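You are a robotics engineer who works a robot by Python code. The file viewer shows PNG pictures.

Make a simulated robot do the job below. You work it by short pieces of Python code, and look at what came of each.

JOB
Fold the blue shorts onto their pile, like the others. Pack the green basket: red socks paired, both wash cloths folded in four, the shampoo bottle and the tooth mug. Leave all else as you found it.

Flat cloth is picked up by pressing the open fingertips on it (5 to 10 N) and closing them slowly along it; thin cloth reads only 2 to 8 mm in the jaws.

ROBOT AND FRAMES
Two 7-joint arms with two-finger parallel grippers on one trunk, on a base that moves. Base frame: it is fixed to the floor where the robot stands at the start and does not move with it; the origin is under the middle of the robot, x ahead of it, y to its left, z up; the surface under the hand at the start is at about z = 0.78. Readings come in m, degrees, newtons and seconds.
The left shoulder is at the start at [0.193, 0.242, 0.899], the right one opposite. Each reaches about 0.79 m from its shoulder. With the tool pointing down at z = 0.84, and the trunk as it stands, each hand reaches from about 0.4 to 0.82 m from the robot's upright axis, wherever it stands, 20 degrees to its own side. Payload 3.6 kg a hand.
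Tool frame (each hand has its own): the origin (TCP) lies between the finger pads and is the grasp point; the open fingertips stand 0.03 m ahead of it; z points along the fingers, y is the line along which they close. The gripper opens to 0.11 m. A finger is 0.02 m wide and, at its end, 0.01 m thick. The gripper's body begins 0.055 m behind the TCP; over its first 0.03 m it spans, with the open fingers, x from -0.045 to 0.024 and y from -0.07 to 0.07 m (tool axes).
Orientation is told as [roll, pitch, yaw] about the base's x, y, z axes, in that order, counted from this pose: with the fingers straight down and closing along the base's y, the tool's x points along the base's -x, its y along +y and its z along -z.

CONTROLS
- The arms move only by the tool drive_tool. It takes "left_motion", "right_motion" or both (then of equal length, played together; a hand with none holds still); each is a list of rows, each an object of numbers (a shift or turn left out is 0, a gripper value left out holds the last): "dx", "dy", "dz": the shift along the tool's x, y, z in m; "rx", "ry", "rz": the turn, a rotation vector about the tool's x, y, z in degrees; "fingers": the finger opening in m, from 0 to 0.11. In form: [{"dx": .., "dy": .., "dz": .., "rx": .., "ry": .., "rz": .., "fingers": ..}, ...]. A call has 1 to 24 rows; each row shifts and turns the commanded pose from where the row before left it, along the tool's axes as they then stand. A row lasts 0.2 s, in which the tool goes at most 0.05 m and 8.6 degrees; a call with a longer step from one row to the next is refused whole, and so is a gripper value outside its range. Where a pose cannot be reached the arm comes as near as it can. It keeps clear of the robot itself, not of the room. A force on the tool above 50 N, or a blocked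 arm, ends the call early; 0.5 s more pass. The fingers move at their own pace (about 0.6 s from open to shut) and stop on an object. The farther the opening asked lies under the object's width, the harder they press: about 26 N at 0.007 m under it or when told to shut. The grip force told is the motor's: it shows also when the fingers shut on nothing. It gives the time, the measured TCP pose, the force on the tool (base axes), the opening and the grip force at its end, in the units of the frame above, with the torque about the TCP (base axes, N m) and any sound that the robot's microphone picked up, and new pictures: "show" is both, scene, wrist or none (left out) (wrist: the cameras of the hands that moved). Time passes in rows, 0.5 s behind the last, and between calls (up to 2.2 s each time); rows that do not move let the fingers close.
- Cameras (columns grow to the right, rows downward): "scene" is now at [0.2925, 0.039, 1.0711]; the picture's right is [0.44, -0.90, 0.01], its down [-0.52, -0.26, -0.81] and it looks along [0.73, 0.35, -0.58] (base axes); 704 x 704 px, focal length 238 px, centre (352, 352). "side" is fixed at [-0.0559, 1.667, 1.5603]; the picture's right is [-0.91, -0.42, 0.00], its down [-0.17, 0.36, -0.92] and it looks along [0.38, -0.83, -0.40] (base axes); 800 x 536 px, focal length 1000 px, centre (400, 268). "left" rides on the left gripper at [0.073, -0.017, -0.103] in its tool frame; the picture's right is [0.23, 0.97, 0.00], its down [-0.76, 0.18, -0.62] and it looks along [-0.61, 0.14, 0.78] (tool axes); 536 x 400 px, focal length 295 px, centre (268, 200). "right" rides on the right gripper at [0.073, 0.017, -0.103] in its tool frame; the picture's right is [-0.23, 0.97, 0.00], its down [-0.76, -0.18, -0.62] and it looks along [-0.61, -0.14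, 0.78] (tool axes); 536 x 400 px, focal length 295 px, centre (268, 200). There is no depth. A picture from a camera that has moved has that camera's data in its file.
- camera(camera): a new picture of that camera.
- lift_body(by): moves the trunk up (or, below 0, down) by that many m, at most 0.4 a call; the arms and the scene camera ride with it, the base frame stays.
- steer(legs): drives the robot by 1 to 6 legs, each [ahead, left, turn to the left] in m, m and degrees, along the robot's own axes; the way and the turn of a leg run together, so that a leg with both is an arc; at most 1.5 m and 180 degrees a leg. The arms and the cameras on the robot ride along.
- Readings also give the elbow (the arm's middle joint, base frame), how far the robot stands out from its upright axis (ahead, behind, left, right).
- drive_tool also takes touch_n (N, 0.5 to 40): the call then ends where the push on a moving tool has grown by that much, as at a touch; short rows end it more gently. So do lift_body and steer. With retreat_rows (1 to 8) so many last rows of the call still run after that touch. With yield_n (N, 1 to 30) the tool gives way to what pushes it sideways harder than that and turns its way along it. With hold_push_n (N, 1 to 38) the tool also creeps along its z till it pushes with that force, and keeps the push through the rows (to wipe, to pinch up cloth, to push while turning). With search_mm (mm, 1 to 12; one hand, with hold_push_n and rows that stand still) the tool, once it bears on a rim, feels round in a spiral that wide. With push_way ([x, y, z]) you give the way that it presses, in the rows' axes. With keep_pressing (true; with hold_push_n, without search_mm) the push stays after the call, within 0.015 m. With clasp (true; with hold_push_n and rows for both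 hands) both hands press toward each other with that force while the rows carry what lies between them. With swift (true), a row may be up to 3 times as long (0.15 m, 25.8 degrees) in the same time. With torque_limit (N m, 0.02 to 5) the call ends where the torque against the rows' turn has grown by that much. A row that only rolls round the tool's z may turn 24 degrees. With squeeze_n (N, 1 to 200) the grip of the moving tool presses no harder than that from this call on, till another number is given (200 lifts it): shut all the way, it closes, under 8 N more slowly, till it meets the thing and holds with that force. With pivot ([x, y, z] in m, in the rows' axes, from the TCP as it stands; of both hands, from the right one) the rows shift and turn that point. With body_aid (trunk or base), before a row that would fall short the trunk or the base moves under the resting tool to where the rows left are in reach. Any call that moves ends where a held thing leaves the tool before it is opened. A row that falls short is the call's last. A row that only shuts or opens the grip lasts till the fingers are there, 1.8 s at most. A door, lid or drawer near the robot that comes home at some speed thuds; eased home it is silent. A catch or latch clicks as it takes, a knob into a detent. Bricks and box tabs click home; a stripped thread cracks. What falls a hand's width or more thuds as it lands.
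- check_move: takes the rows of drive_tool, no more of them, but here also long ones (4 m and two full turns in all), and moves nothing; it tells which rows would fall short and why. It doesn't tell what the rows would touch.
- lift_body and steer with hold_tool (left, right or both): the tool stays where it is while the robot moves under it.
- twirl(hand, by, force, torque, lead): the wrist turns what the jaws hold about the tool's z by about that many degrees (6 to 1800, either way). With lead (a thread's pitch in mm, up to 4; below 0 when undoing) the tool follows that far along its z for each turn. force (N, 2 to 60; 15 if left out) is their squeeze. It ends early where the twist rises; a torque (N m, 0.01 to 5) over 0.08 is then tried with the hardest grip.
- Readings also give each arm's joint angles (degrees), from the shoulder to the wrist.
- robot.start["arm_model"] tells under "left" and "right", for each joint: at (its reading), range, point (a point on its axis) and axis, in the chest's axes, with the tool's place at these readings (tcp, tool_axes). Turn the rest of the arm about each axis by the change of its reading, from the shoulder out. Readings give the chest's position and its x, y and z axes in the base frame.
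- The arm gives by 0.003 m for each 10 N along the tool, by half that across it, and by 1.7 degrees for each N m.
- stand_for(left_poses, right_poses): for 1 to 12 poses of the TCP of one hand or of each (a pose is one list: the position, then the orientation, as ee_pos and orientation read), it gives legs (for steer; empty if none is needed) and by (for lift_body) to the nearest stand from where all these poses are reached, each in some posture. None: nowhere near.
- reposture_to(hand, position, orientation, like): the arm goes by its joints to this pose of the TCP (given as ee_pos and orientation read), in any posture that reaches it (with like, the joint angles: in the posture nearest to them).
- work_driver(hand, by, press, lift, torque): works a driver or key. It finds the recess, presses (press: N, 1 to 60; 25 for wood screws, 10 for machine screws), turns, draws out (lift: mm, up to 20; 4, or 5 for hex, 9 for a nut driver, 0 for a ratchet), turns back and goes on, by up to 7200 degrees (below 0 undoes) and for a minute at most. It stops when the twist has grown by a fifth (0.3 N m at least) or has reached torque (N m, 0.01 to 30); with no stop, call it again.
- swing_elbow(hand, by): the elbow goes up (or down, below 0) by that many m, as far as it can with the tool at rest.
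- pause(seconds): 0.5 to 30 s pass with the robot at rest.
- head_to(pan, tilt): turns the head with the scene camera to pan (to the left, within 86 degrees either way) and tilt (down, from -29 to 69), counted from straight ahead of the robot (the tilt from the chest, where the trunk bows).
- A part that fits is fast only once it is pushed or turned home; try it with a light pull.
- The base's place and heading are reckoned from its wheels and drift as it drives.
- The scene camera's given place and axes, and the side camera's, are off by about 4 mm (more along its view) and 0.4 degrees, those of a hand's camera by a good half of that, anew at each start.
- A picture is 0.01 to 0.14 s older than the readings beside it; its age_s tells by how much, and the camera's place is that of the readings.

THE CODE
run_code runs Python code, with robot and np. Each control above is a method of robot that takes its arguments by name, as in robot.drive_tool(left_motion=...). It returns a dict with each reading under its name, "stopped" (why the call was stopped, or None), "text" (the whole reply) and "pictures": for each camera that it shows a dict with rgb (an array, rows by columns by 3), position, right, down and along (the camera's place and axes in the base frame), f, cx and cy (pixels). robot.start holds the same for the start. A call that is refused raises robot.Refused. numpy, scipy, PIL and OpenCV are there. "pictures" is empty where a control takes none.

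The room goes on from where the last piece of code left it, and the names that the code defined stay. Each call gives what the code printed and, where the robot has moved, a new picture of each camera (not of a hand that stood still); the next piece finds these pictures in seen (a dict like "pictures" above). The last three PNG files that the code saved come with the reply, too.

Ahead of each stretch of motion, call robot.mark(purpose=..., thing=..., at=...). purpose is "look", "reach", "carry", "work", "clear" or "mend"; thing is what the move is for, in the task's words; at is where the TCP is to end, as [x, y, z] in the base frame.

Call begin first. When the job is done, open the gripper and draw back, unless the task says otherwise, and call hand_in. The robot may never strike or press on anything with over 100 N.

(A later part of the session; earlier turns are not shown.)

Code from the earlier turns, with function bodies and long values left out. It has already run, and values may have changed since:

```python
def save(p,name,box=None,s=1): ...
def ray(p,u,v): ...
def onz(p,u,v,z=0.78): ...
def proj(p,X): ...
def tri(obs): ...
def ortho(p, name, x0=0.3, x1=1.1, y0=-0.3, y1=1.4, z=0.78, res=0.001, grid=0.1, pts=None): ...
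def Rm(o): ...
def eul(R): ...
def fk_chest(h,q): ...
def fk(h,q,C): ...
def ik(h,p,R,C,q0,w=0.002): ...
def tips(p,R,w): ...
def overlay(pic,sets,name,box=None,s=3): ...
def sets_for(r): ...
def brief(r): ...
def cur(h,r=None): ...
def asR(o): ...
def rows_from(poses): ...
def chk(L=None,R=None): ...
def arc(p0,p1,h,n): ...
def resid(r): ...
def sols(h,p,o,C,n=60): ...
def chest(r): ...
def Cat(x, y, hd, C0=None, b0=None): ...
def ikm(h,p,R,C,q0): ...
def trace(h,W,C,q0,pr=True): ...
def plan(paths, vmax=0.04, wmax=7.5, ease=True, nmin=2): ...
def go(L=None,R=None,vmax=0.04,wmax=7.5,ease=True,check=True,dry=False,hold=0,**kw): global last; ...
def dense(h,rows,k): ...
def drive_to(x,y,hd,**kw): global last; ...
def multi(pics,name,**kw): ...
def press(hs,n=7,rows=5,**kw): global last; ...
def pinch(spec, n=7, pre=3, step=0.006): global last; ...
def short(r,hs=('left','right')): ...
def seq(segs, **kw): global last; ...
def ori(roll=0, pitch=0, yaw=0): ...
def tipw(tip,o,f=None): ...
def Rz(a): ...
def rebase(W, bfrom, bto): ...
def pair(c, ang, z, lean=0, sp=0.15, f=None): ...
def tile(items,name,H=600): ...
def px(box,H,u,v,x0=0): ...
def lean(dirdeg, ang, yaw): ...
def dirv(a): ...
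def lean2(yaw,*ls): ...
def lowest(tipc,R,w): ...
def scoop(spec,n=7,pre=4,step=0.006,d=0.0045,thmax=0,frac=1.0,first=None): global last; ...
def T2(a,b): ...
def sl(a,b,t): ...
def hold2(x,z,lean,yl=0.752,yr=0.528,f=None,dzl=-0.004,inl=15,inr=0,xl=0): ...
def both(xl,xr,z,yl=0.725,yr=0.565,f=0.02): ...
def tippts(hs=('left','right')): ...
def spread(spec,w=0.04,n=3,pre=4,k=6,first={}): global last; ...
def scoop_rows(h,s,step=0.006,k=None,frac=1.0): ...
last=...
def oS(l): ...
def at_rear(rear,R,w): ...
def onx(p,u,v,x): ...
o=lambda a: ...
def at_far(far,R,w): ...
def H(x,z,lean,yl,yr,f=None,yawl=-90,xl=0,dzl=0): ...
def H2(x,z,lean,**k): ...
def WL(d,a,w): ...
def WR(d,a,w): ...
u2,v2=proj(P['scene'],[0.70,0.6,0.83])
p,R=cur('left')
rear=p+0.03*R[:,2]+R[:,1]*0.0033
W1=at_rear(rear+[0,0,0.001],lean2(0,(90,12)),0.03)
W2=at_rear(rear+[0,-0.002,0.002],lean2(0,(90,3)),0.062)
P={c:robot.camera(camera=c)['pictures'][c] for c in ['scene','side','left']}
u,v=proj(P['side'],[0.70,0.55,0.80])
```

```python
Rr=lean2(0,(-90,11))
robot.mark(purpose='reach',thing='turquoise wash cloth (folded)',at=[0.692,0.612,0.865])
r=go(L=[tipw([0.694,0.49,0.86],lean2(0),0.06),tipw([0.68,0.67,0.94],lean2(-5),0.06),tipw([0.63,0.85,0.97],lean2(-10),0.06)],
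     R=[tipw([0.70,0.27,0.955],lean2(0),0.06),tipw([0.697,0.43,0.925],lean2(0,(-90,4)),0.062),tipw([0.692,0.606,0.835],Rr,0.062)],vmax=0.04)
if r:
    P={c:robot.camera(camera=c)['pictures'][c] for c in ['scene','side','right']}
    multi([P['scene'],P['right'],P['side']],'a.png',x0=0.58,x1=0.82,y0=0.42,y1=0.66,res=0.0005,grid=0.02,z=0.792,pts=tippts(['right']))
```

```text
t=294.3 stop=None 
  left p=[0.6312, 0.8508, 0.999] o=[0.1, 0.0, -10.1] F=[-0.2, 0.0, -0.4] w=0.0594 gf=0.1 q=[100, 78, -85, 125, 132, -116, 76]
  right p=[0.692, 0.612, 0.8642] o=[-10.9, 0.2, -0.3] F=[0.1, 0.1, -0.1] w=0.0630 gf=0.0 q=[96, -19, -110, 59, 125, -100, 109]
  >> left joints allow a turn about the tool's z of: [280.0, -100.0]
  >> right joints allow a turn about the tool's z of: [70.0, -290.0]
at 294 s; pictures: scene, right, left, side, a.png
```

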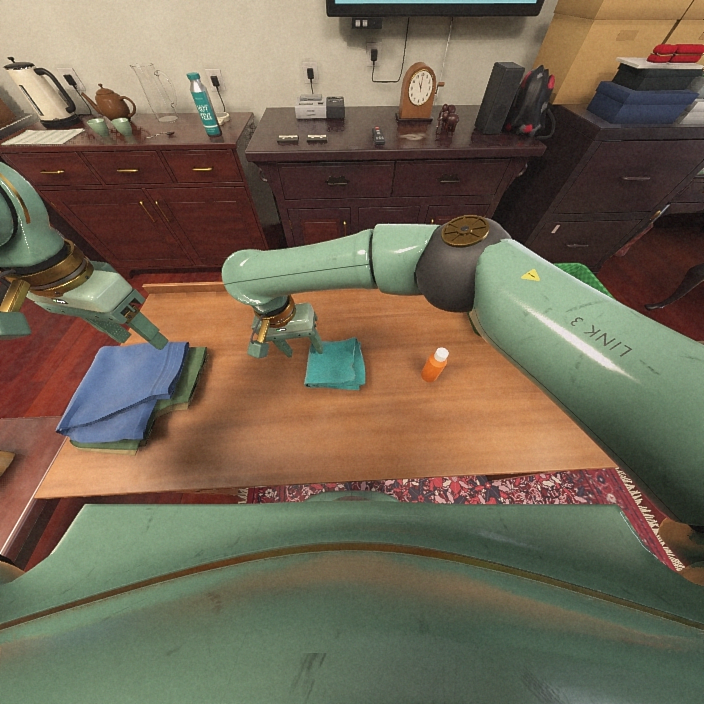

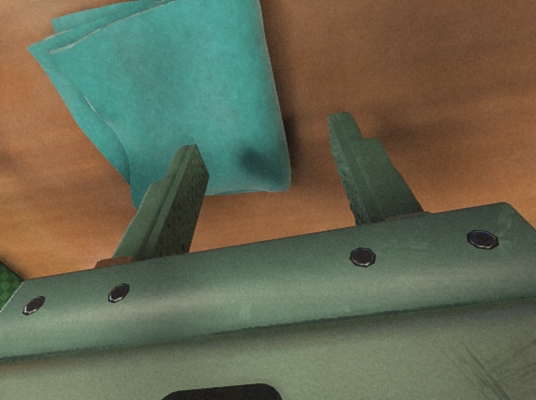

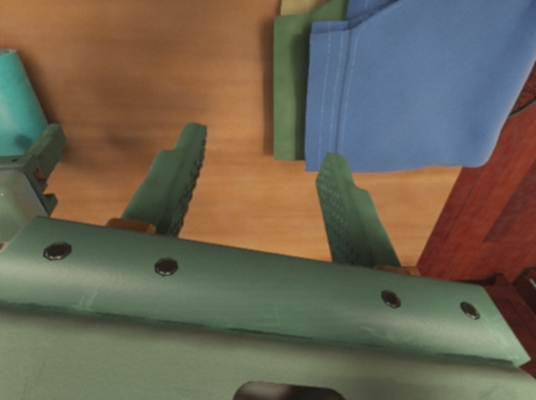

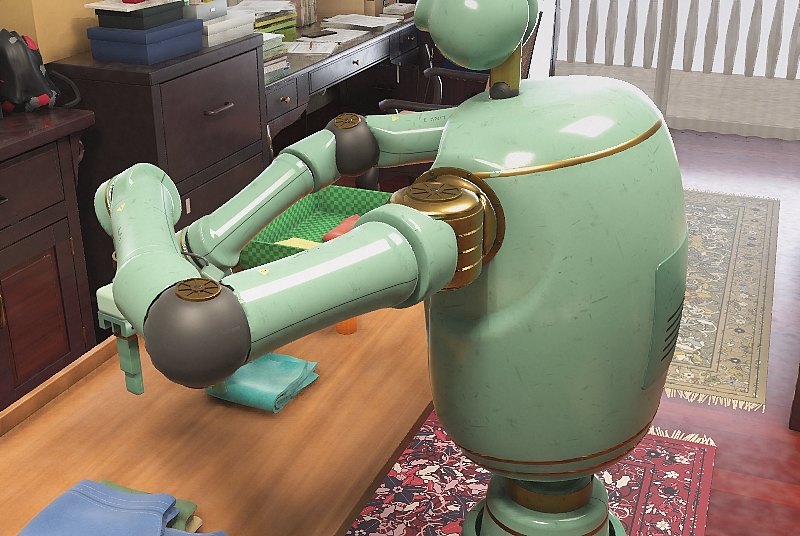

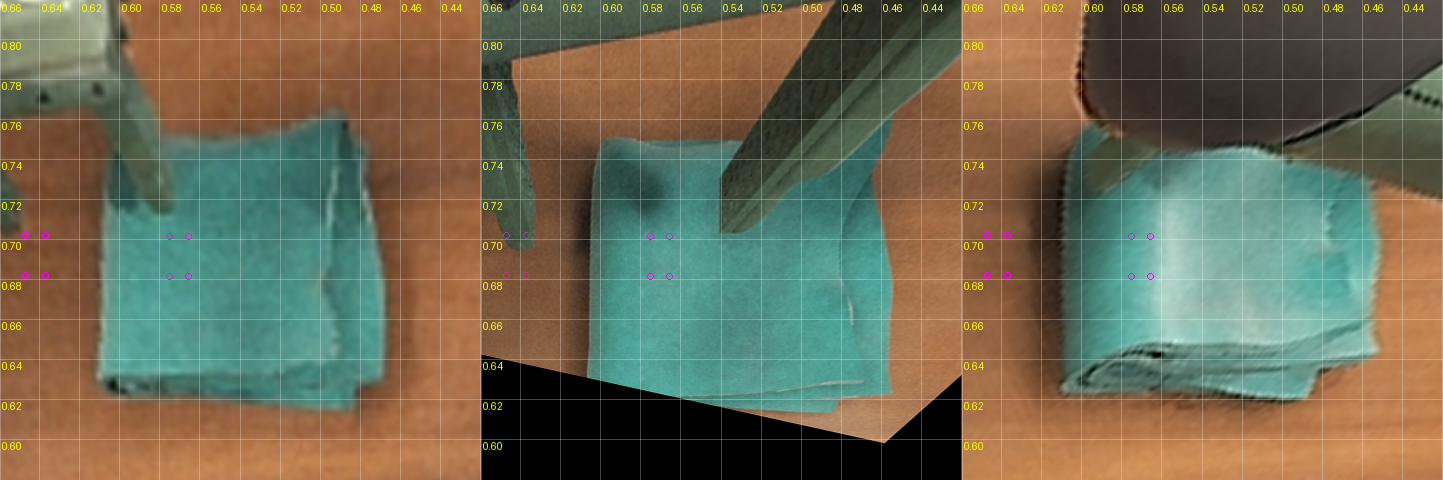

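```python
robot.mark(purpose='reach',thing='turquoise wash cloth (folded)',at=[0.686,0.607,0.821])
r=go(R=[tipw([0.686,0.601,0.792],Rr,0.062)],vmax=0.02)
robot.mark(purpose='work',thing='turquoise wash cloth (folded)',at=[0.686,0.58,0.82])
r=scoop({'right':-1},n=7,pre=3)
P={c:robot.camera(camera=c)['pictures'][c] for c in ['scene','side','right']}
u,v=proj(P['side'],[0.69,0.56,0.8]);u2,v2=proj(P['scene'],[0.69,0.56,0.8])
tile([(P['side'],(int(u-90),int(v-80),int(u+90),int(v+60))),(P['scene'],(int(u2-60),int(v2-50),int(u2+60),int(v2+50)))],'a.png')
```

```text
t=295.6 stop=None 
  right p=[0.6865, 0.6062, 0.8215] o=[-11.1, -0.2, 0.2] F=[0.0, 0.6, 0.4] w=0.0630 gf=0.1 q=[91, -19, -112, 59, 120, -96, 108]
  >> right joints allow a turn about the tool's z of: [70.0, -290.0]
t=299.0 stop=None 
  right p=[0.6861, 0.5799, 0.8223] o=[-11.2, -0.3, 0.2] F=[-0.4, 2.8, 7.2] w=0.0112 gf=24.4 q=[93, -14, -112, 66, 118, -95, 110]
  >> left_mean force: [-0.26, 0.08, -0.46]
  >> right_mean force: [-0.2, 2.91, 8.69]
  >> right joints allow a turn about the tool's z of: [70.0, -290.0]
at 299 s; pictures: scene, right, side, a.png
```

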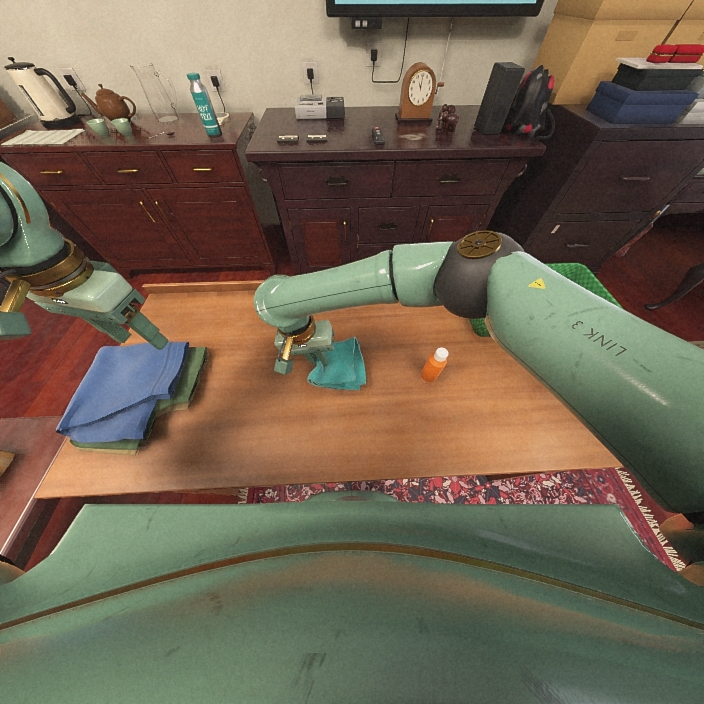

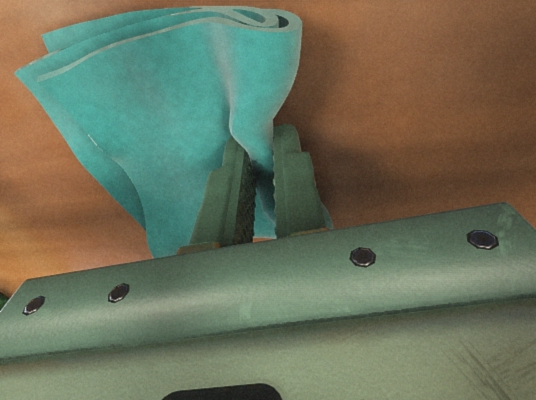

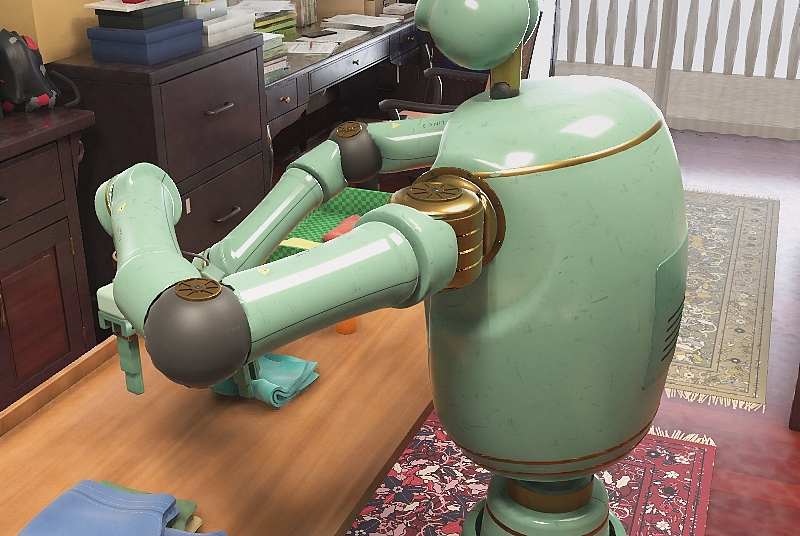

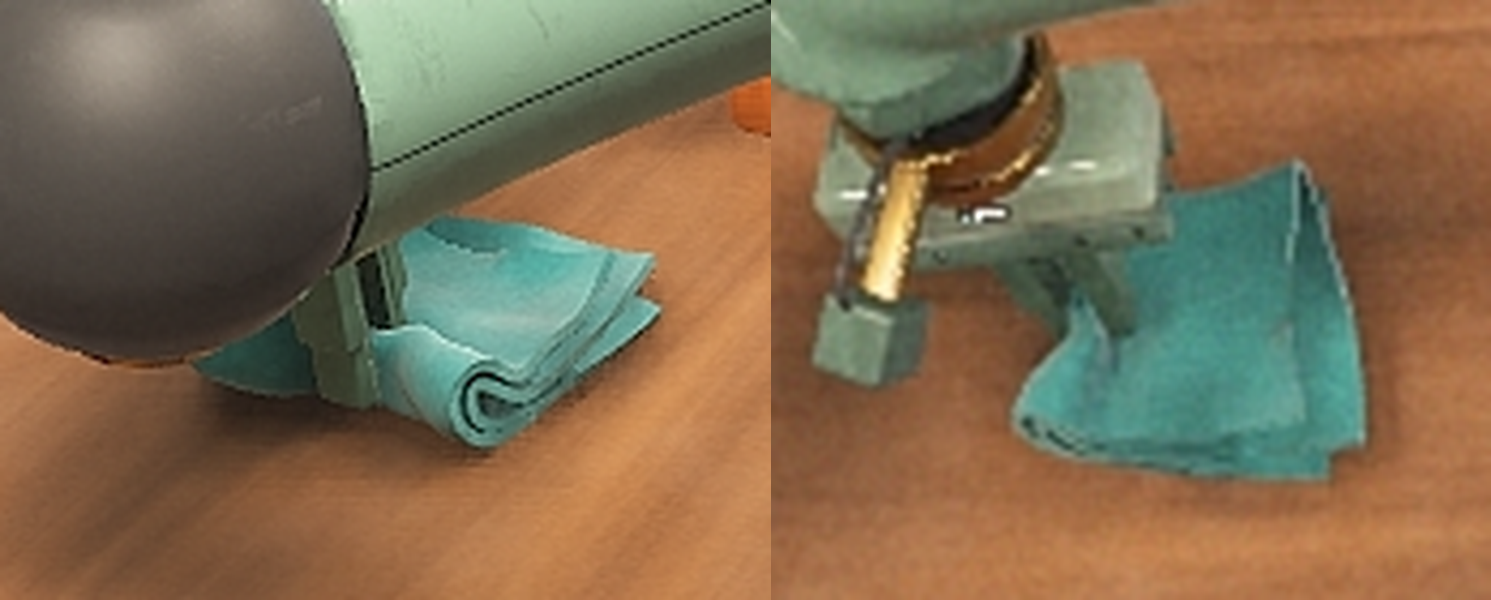

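```python
robot.mark(purpose='carry',thing='turquoise wash cloth (folded)',at=[0.86,0.10,1.03])
r=go(R=[tipw([0.686,0.57,0.815],Rr),tipw([0.686,0.548,0.858],lean2(0,(-90,8))),tipw([0.69,0.525,0.915],lean2(4,(-90,4))),tipw([0.745,0.48,0.985],lean2(38,(0,6))),tipw([0.85,0.40,1.005],lean2(92,(0,16)))],vmax=0.028)
if r and not r['stopped'] and r['right_grip_width']>0.006:
    r=drive_to(0.262,0.20,0)
    P={c:robot.camera(camera=c)['pictures'][c] for c in ['scene','side','right']}
    c=cur('right')[0]
    u,v=proj(P['side'],c-[0,0,0.08]);u2,v2=proj(P['scene'],c-[0,0,0.08])
    tile([(P['side'],(int(u-90),int(v-80),int(u+90),int(v+100))),(P['scene'],(int(u2-90),int(v2-70),int(u2+90),int(v2+80)))],'a.png')
```

```text
t=303.1 stop=None 
  right p=[0.8434, 0.398, 1.0297] o=[-15.8, 0.3, 91.7] F=[-0.5, 0.2, -0.6] w=0.0097 gf=20.5 q=[98, 22, -78, 81, 110, -113, 3]
  >> right joints allow a turn about the tool's z of: [200.0, -180.0]
t=305.0 stop=None 
  left p=[0.6532, 0.5547, 1.0001] o=[0.1, 0.0, -10.2] F=[-0.3, -0.2, -0.2] w=0.0594 gf=0.1 q=[100, 78, -85, 125, 132, -116, 75]
  right p=[0.8652, 0.1022, 1.0296] o=[-15.7, 0.2, 92.0] F=[-0.3, -0.1, -0.5] w=0.0097 gf=20.2 q=[98, 22, -78, 81, 110, -113, 3]
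  base [0.2588, 0.2038, 0.0]
at 305 s; pictures: scene, right, left, side, a.png
```

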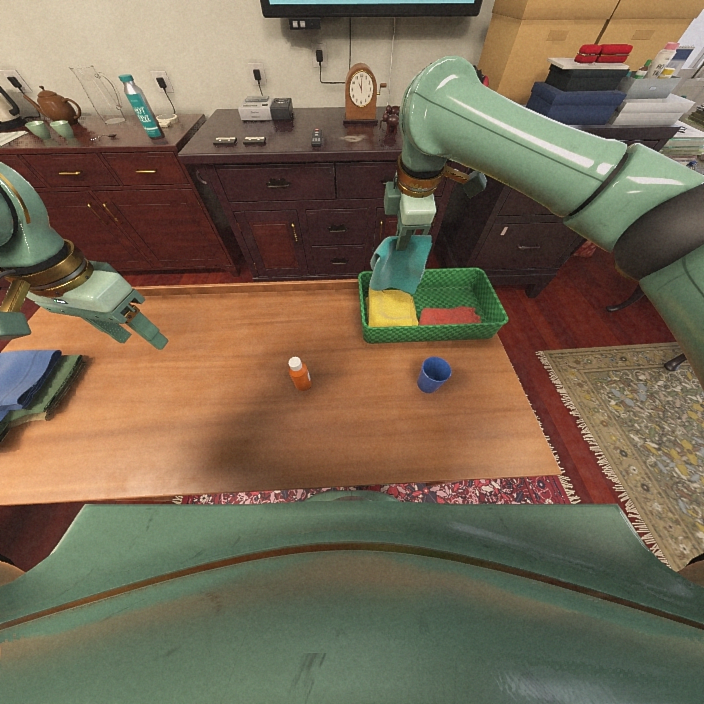

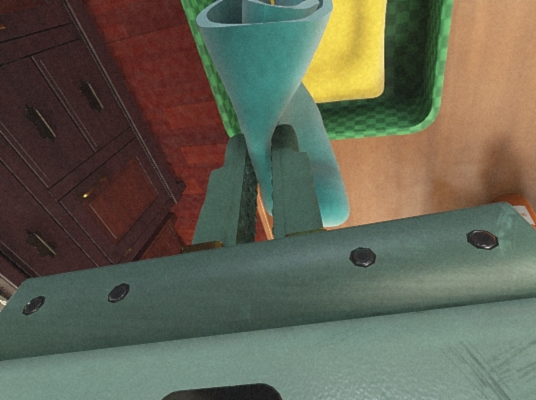

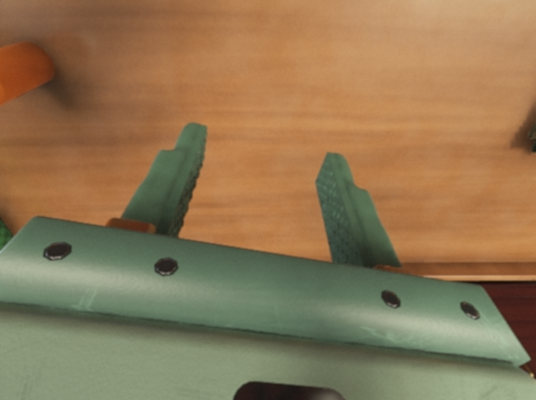

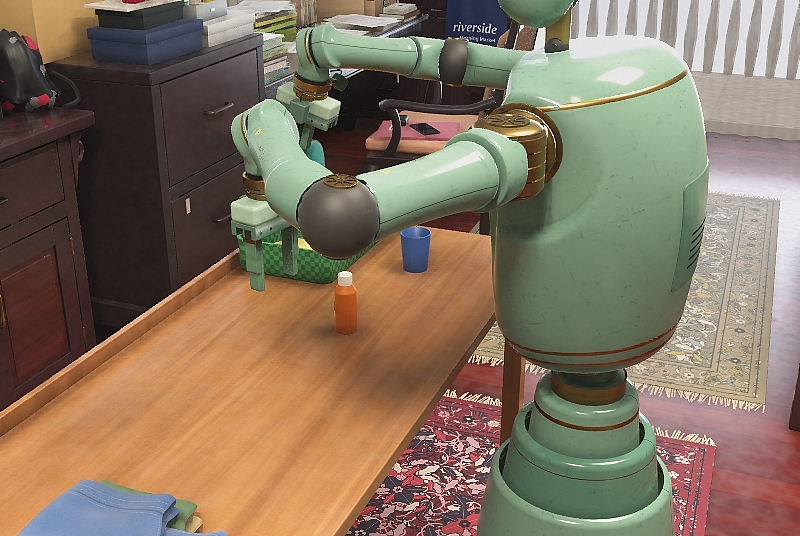

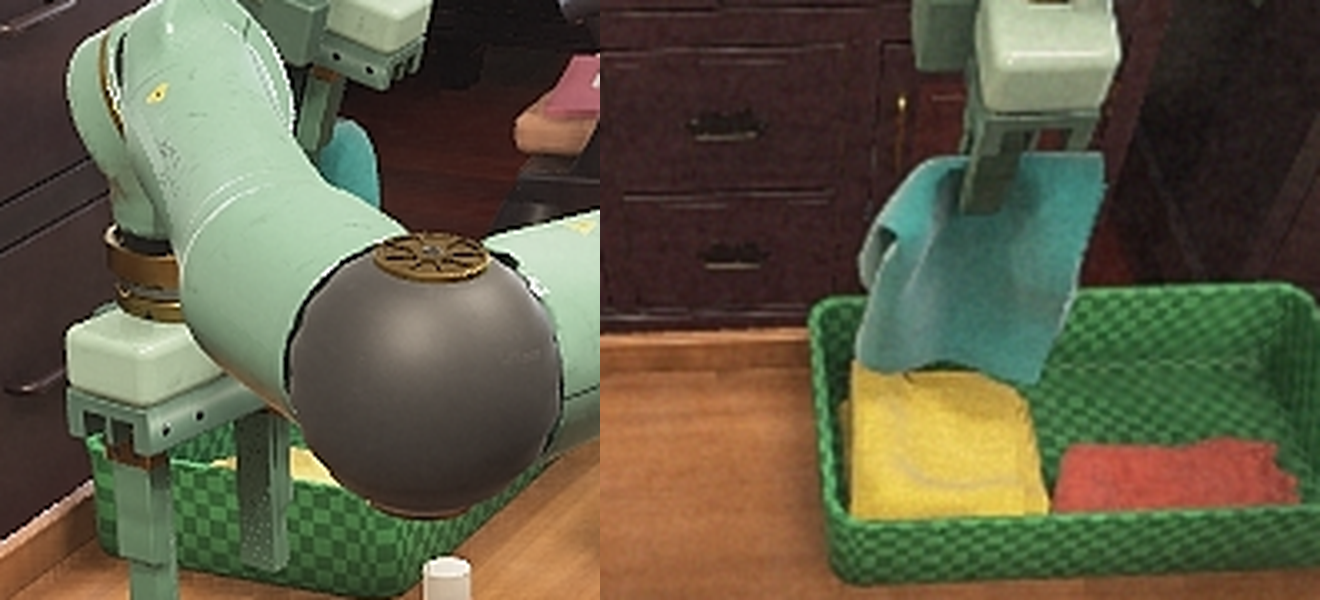

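```python
P={c:robot.camera(camera=c)['pictures'][c] for c in ['scene','side','right']}
tile([(P['scene'],(355,220,445,335)),(P['right'],(170,0,450,260))],'a.png',H=750)
multi([P['scene'],P['right']],'b.png',x0=0.74,x1=1.02,y0=-0.20,y1=0.22,res=0.00055,grid=0.02,z=0.80)
for uv in [(369,290),(383,289),(413,294),(431,236),(384,238),(373,260)]:
    print(uv,[np.round(onx(P['scene'],*uv,x),3) for x in (0.85,0.87,0.89)])
print(cur('right')[0]+0.03*cur('right')[1][:,2])
```

```text
(369, 290) [array([0.85 , 0.164, 0.898]), array([0.87 , 0.162, 0.879]), array([0.89, 0.16, 0.86])]
(383, 289) [array([0.85 , 0.131, 0.901]), array([0.87 , 0.127, 0.882]), array([0.89 , 0.124, 0.864])]
(413, 294) [array([0.85 , 0.055, 0.885]), array([0.87 , 0.048, 0.865]), array([0.89 , 0.041, 0.846])]
(431, 236) [array([0.85 , 0.054, 1.035]), array([0.87 , 0.047, 1.023]), array([0.89, 0.04, 1.01])]
(384, 238) [array([0.85 , 0.143, 1.031]), array([0.87 , 0.14 , 1.019]), array([0.89 , 0.137, 1.006])]
(373, 260) [array([0.85 , 0.161, 0.982]), array([0.87 , 0.159, 0.967]), array([0.89 , 0.157, 0.952])]
[0.87331659 0.10238256 1.00071942]
at 307 s; pictures: a.png, b.png
```

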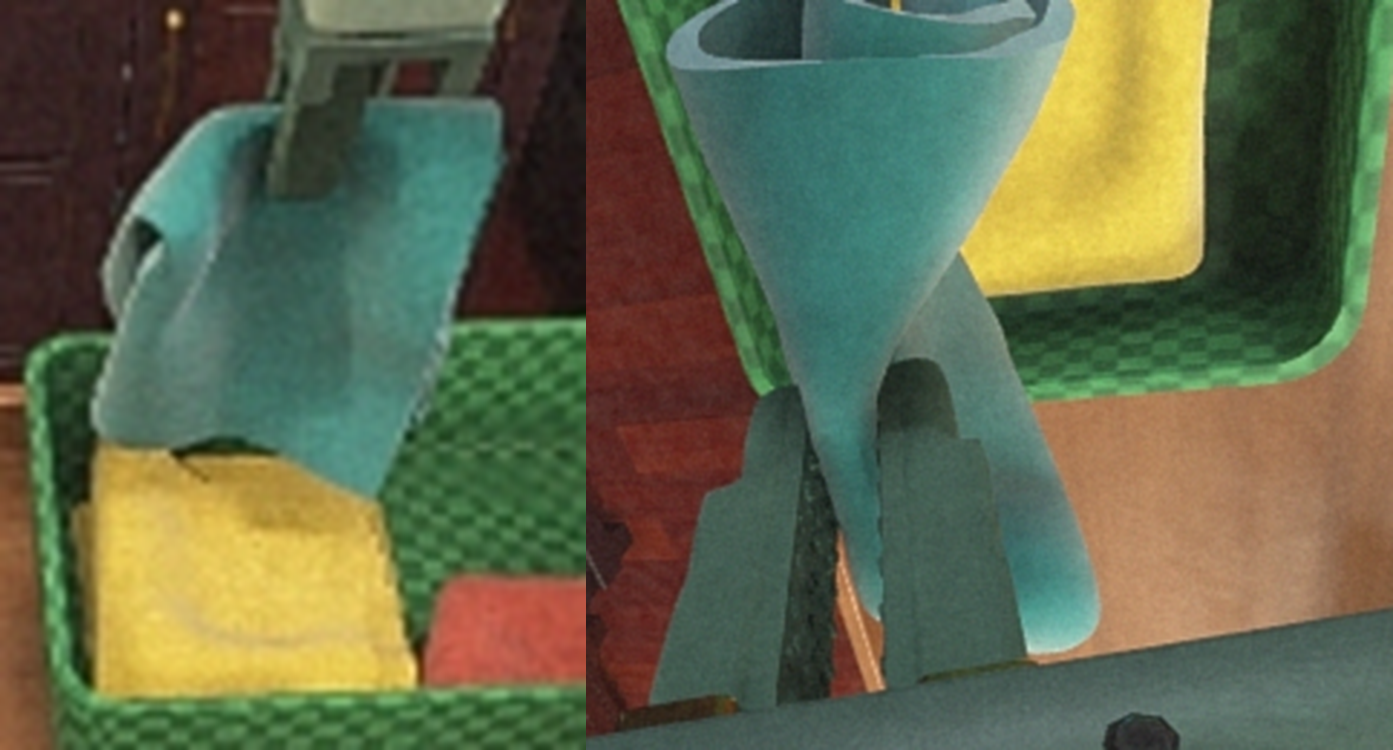

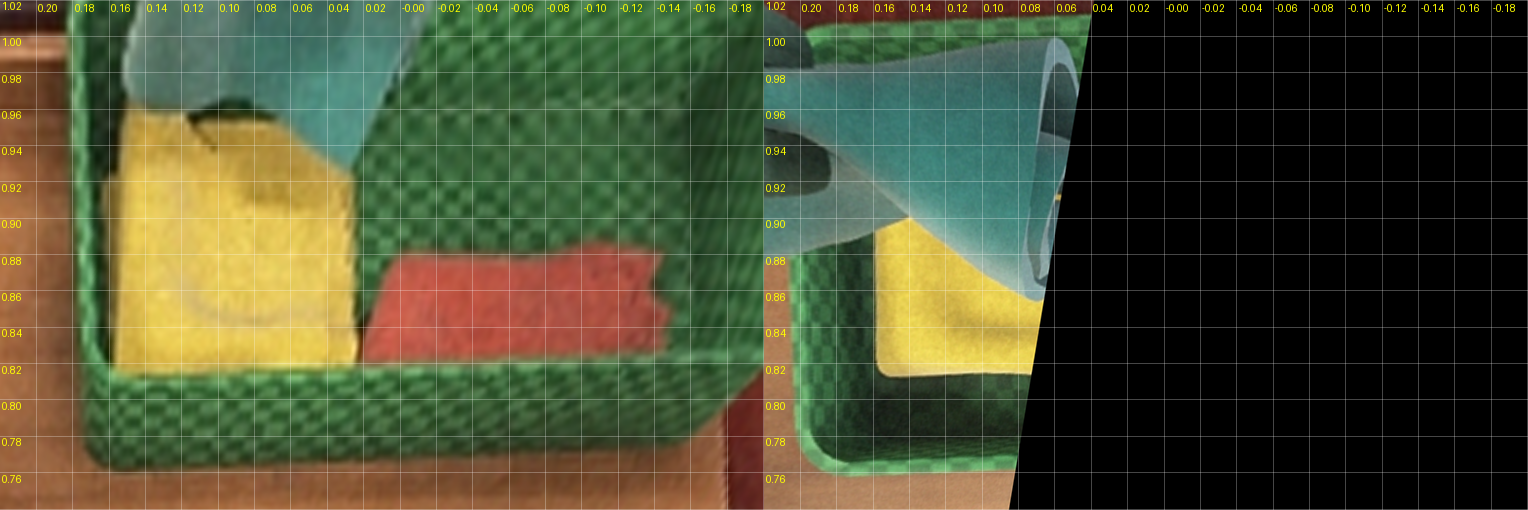

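```python
robot.mark(purpose='carry',thing='turquoise wash cloth (folded)',at=[0.832,0.092,0.857])
r=go(R=[tipw([0.903,0.096,0.985],o(17)),tipw([0.924,0.095,0.958],o(19)),tipw([0.942,0.095,0.934],o(20)),tipw([0.93,0.094,0.908],o(20)),tipw([0.898,0.093,0.871],o(18)),tipw([0.864,0.092,0.844],o(16)),tipw([0.840,0.091,0.829],o(14))],vmax=0.02)
if r:
    P={c:robot.camera(camera=c)['pictures'][c] for c in ['scene','side','right']}
    c=cur('right')[0]
    u2,v2=proj(P['scene'],c)
    tile([(P['right'],(0,0,400,260)),(P['scene'],(int(u2-50),int(v2-60),int(u2+70),int(v2+40)))],'a.png')
```

```text
t=310.6 stop=None 
  right p=[0.8325, 0.0917, 0.858] o=[-14.0, 0.0, 91.9] F=[0.2, 0.2, 0.1] w=0.0097 gf=20.2 q=[78, 26, -81, 87, 88, -98, -2]
  >> right joints allow a turn about the tool's z of: [170.0, -170.0]
at 311 s; pictures: scene, right, side, a.png
```

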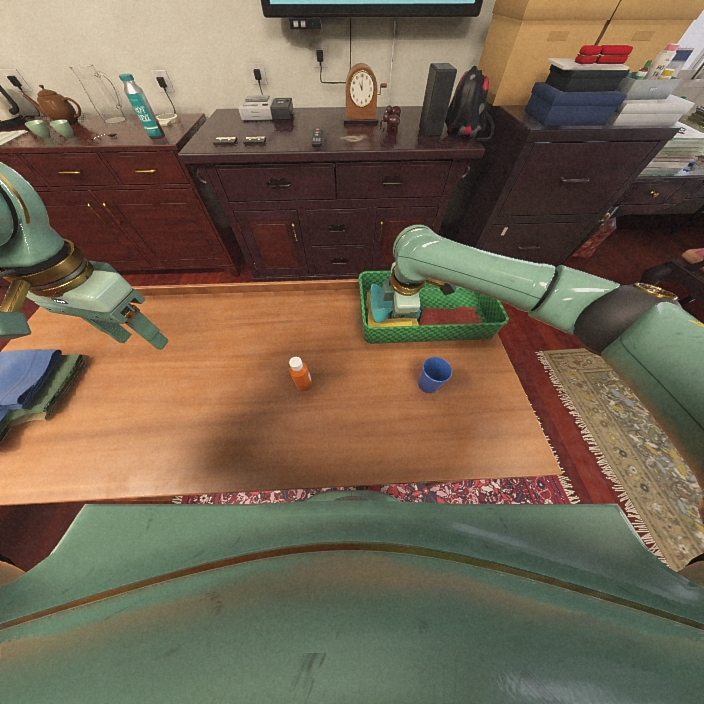

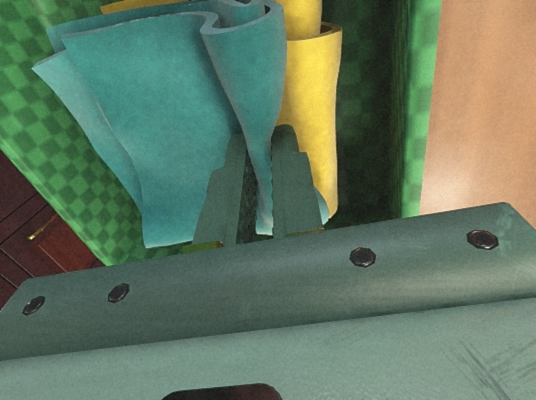

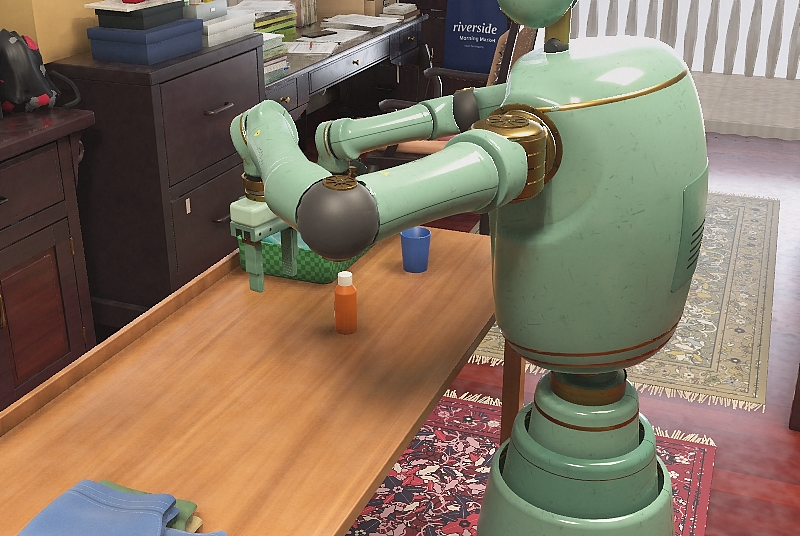

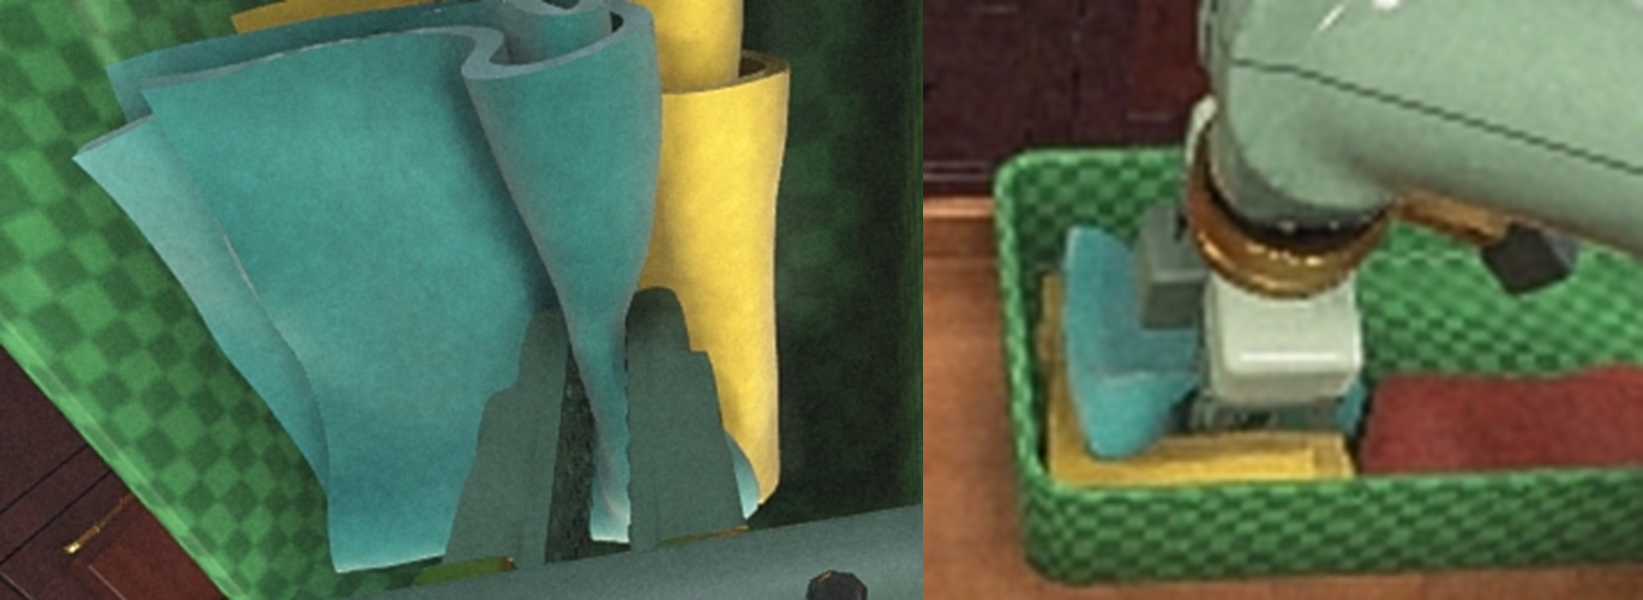

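```python
tile([(P['scene'],(275,345,325,400)),(P['side'],(320,262,370,342)),(P['scene'],(408,348,462,402)),(P['side'],(392,218,440,280))],'a.png',H=440)
print(tri([(P['scene'],294.7,361.3),(P['side'],345,273.5)]))
print(tri([(P['scene'],437.3,368.5),(P['side'],415.3,231.5)]))
for ang,ln in ((45,15),(30,15),(0,15)):
    Rb=lean2(ang,(ang,ln))
    chk(R=[tipw([0.83,0.095,0.89],o(4)),([0.65,0.30,0.96],Rb),([0.662,0.316,0.848],Rb),([0.662,0.316,0.95],Rb),([0.935,-0.02,0.95],lean2(0,(0,15))),([0.935,-0.02,0.853],lean2(0,(0,15)))])
```

```text
(array([0.65963075, 0.32042978, 0.88951431]), [array([-0.1, -0.7]), array([0.7, 0.5])])
(array([0.6604015 , 0.02516966, 0.85900574]), [array([-0.4, -1.2]), array([1.3, 0.6])])
every row is in reach
every row is in reach
every row is in reach
at 312 s; pictures: scene, side, a.png
```

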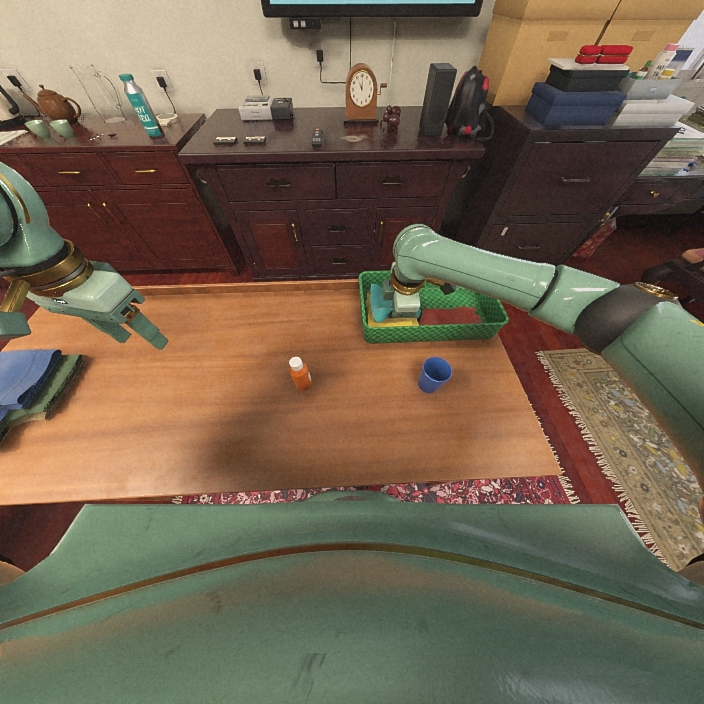

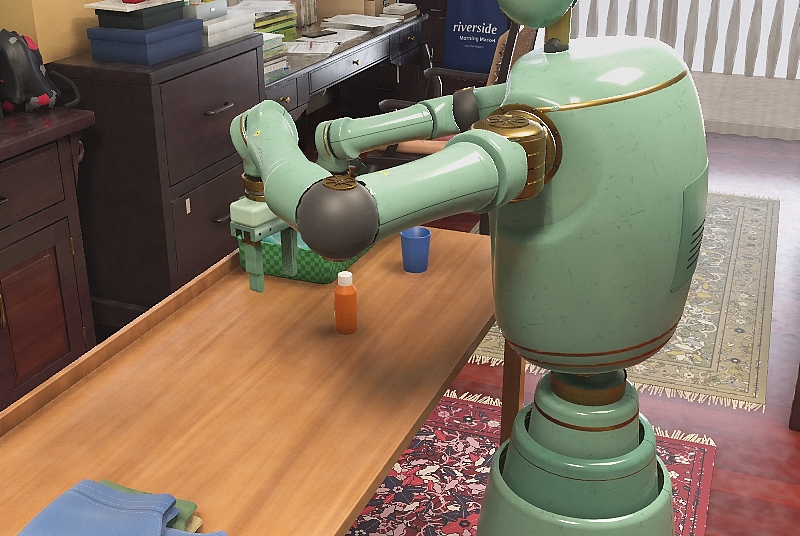

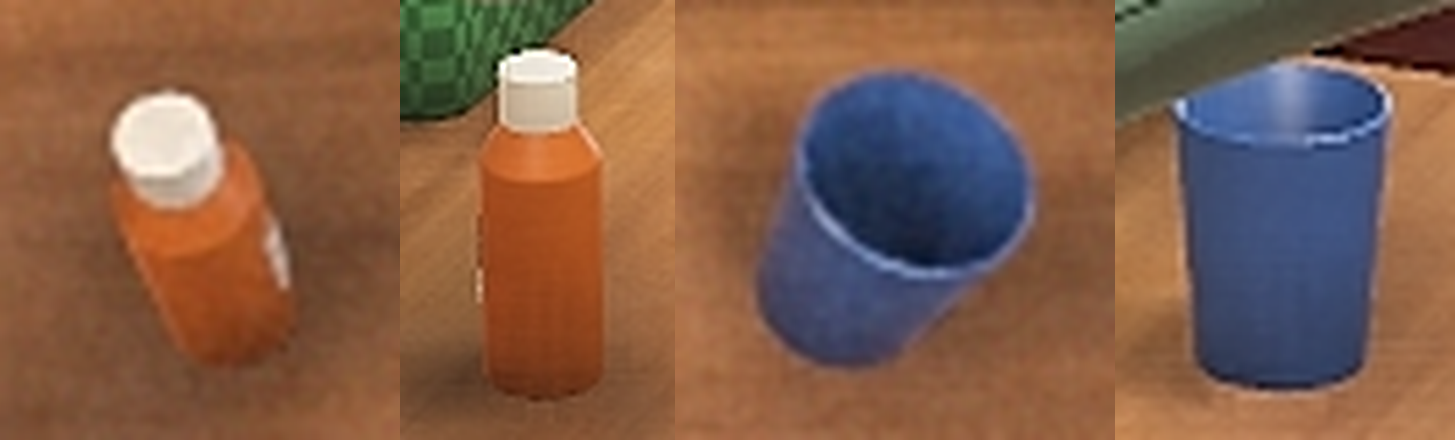

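```python
robot.mark(purpose='clear',thing='turquoise wash cloth (folded)',at=[0.823,0.092,0.905])
p,R=cur('right'); far=p+0.03*R[:,2]-R[:,1]*0.0049
r=seq([(4,{'right':at_far(far+[0.001,0,0.002],o(5),0.042)}),(3,{'right':at_far(far+[0.002,0,0.055],o(4),0.046)})],show='wrist')
Pk=r['pictures']['right']; save(Pk,'k.png')
robot.mark(purpose='reach',thing='shampoo bottle',at=[0.645,0.303,0.935])
Rb=lean2(45,(45,15))
r=go(R=[tipw([0.78,0.15,0.925],lean2(80,(20,7)),0.055),tipw([0.69,0.255,0.925],lean2(56,(40,13)),0.068),(np.array([0.645,0.303,0.935]),Rb,0.072)],vmax=0.04)
if r:
    P={c:robot.camera(camera=c)['pictures'][c] for c in ['scene','side','right']}
    multi([Pk,P['scene']],'a.png',x0=0.76,x1=1.0,y0=-0.02,y1=0.2,res=0.0004,grid=0.02,z=0.822)
```

```text
t=313.7 stop=None 
  right p=[0.8213, 0.0918, 0.9139] o=[-4.2, 0.4, 92.1] F=[-0.1, 0.0, -0.4] w=0.0446 gf=0.1 q=[86, 24, -80, 84, 109, -110, 2]
  >> right joints allow a turn about the tool's z of: [180.0, -180.0]
t=316.0 stop=None 
  right p=[0.6449, 0.3028, 0.9372] o=[0.3, -15.2, 45.0] F=[-0.5, 0.0, 0.0] w=0.0706 gf=0.1 q=[95, 2, -93, 106, 100, -96, 90]
  >> right joints allow a turn about the tool's z of: [80.0, -270.0]
at 316 s; pictures: scene, right, side, k.png, a.png
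```

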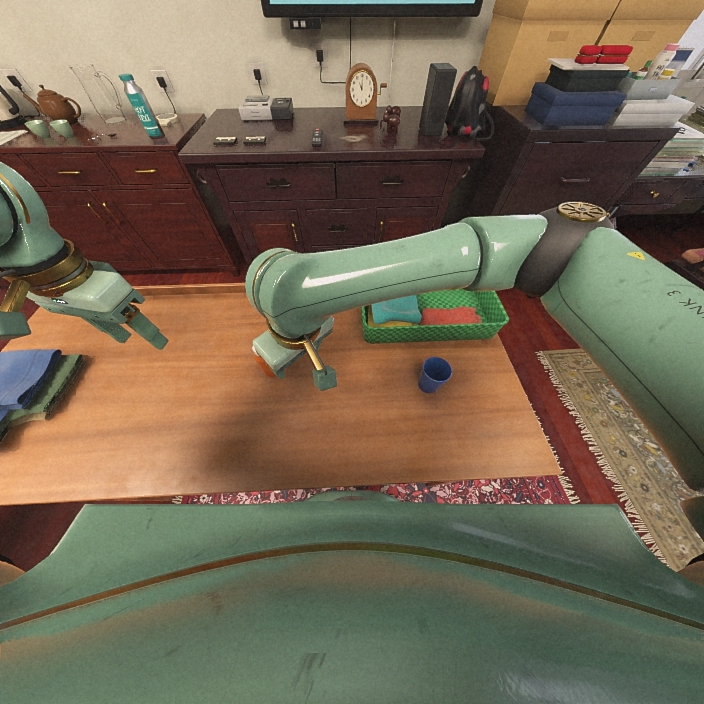

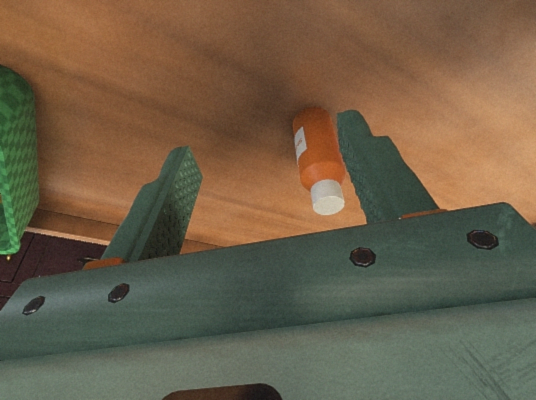

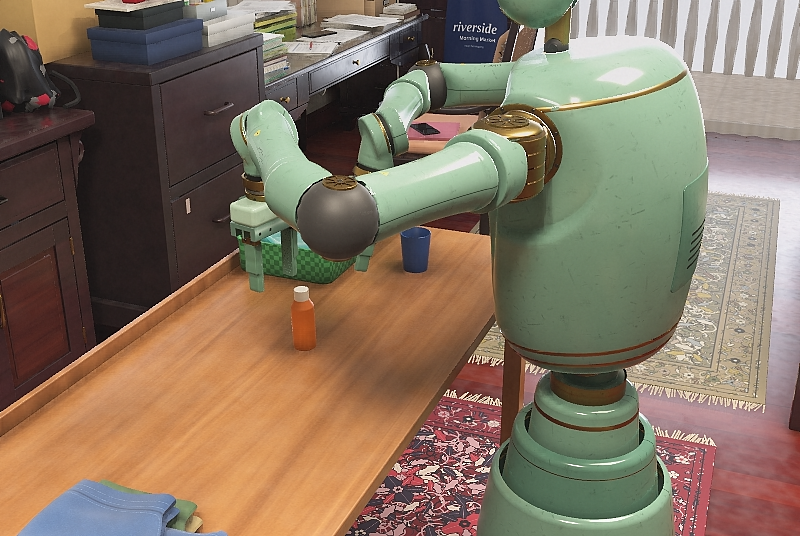

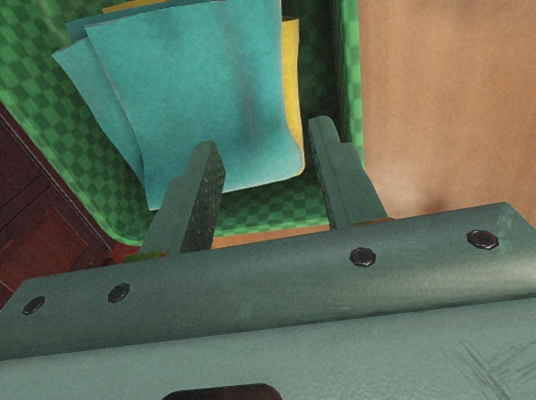

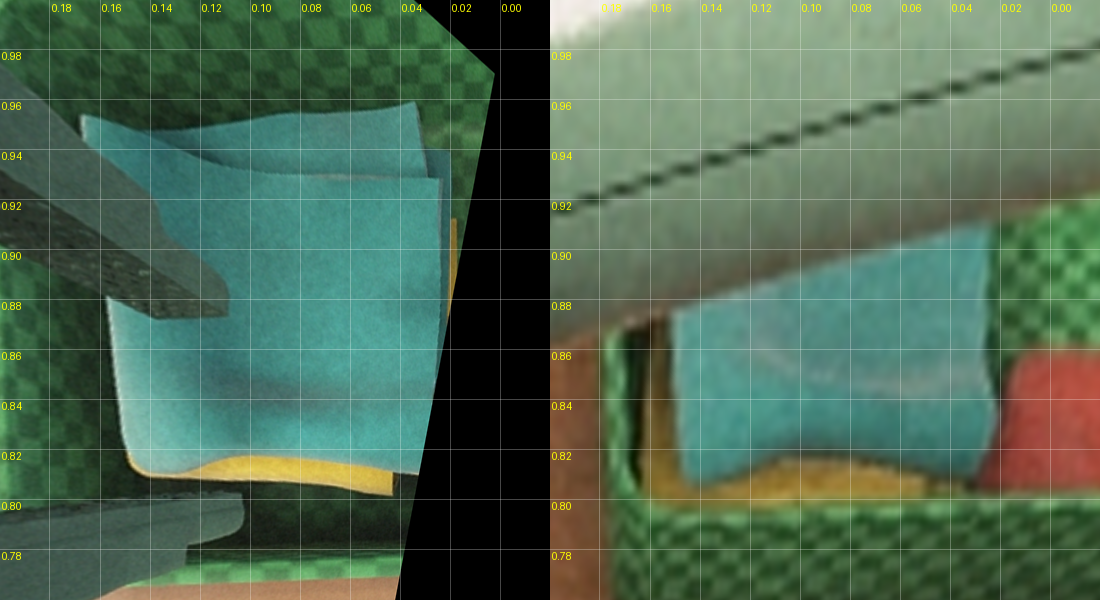

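```python
print(last['text'])
P2={c:robot.camera(camera=c)['pictures'][c] for c in ['scene','side','right','left']}
tile([(P['side'],(270,270,370,360)),(P2['side'],(270,270,370,360)),(P2['right'],(270,90,380,230))],'a.png',H=560)
print(tri([(P2['right'],328.5,204.5),(P2['side'],301,288.5)]))
save(P2['left'],'b.png')
```

```text
time_s: 316.0
left_ee_pos: [0.6533, 0.5567, 0.9994]
left_orientation: [-0.1, 0.0, -10.1]
left_force: [-0.2, 0.0, -0.5]
left_torque: [0.0, -0.03, 0.0]
left_grip_width: 0.0594
left_finger_force: 0.0
left_joint angles: [100.3, 78.1, -85.1, 124.9, 131.6, -115.6, 75.3]
left_elbow: [0.435, 0.7469, 1.161]
right_ee_pos: [0.6449, 0.3028, 0.9372]
right_orientation: [0.3, -15.2, 45.0]
right_force: [-0.5, 0.0, 0.0]
right_torque: [0.02, -0.04, -0.03]
right_grip_width: 0.0706
right_finger_force: 0.1
right_joint angles: [94.6, 2.2, -93.3, 106.4, 100.0, -96.2, 89.9]
right_elbow: [0.6537, -0.019, 1.127]
right joints allow a turn about the tool's z of: [80.0, -270.0]
trunk travel left (down, up): [-0.274, 0.489]
robot x, y, heading: [0.2588, 0.2038, -0.1]
stands out: [0.45, 0.3, 0.61, 0.3]
chest position: [0.3231, 0.2058, 1.1667]
chest axes: [[0.985, -0.0009, -0.1724], [0.0009, 1.0, -0.0001], [0.1724, 0.0, 0.985]]
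head pan, tilt: [-0.1, 58.0]
(array([0.69938465, 0.39612255, 0.88413195]), [array([-1.3,  3.9]), array([1.3, 1.6])])
at 316 s; pictures: a.png, b.png
```

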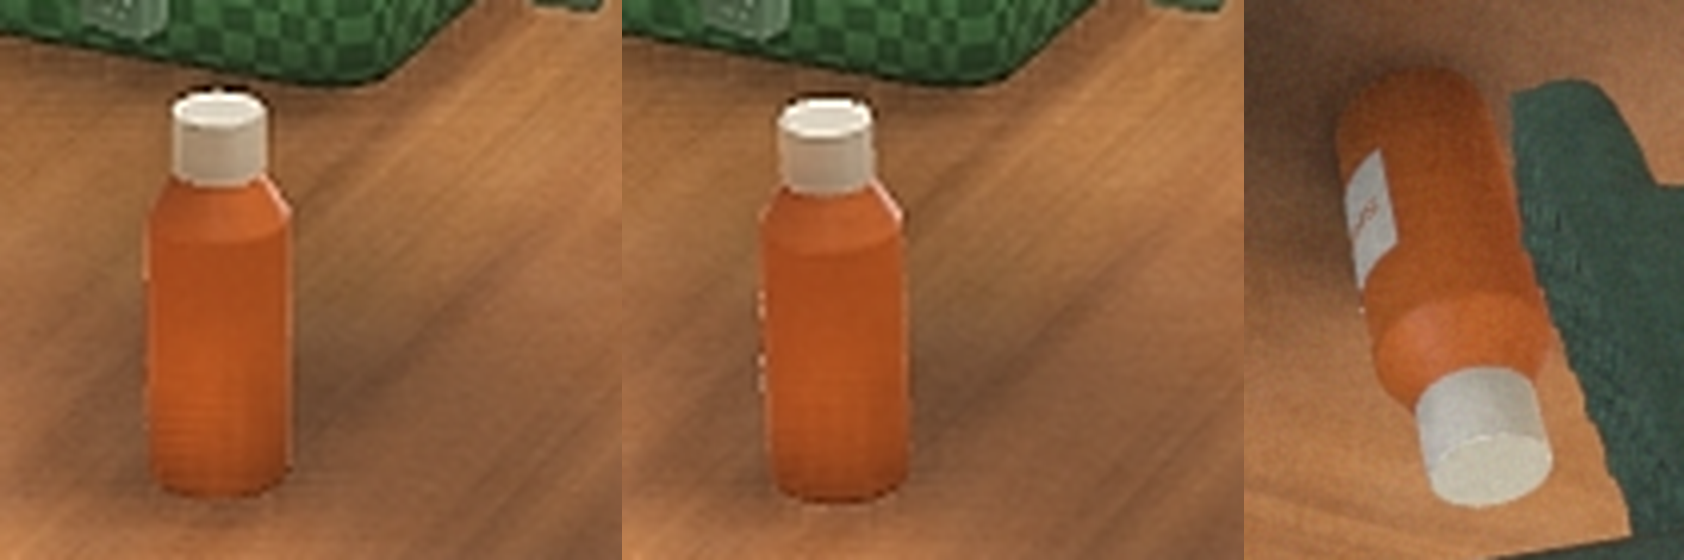

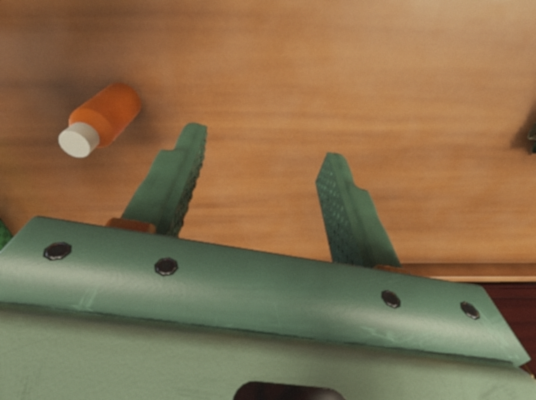

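```python
last=robot.pause(seconds=1.0)
P3={c:robot.camera(camera=c)['pictures'][c] for c in ['scene','side','right','left']}
def capc(p,box):
    a=p['rgb'][box[1]:box[3],box[0]:box[2]].astype(float)
    return a
tile([(P3['side'],(280,275,330,360)),(P3['right'],(270,90,380,230)),(P3['left'],(40,70,160,180))],'a.png',H=600)
print(last['text'][-300:])
```

```text
7, -0.019, 1.127]
trunk travel left (down, up): [-0.274, 0.489]
robot x, y, heading: [0.2588, 0.2038, 0.0]
stands out: [0.45, 0.3, 0.61, 0.3]
chest position: [0.3231, 0.2059, 1.1667]
chest axes: [[0.985, -0.0009, -0.1724], [0.0009, 1.0, -0.0002], [0.1724, 0.0001, 0.985]]
head pan, tilt: [-0.1, 58.0]
at 317 s; pictures: scene, side, a.png
```

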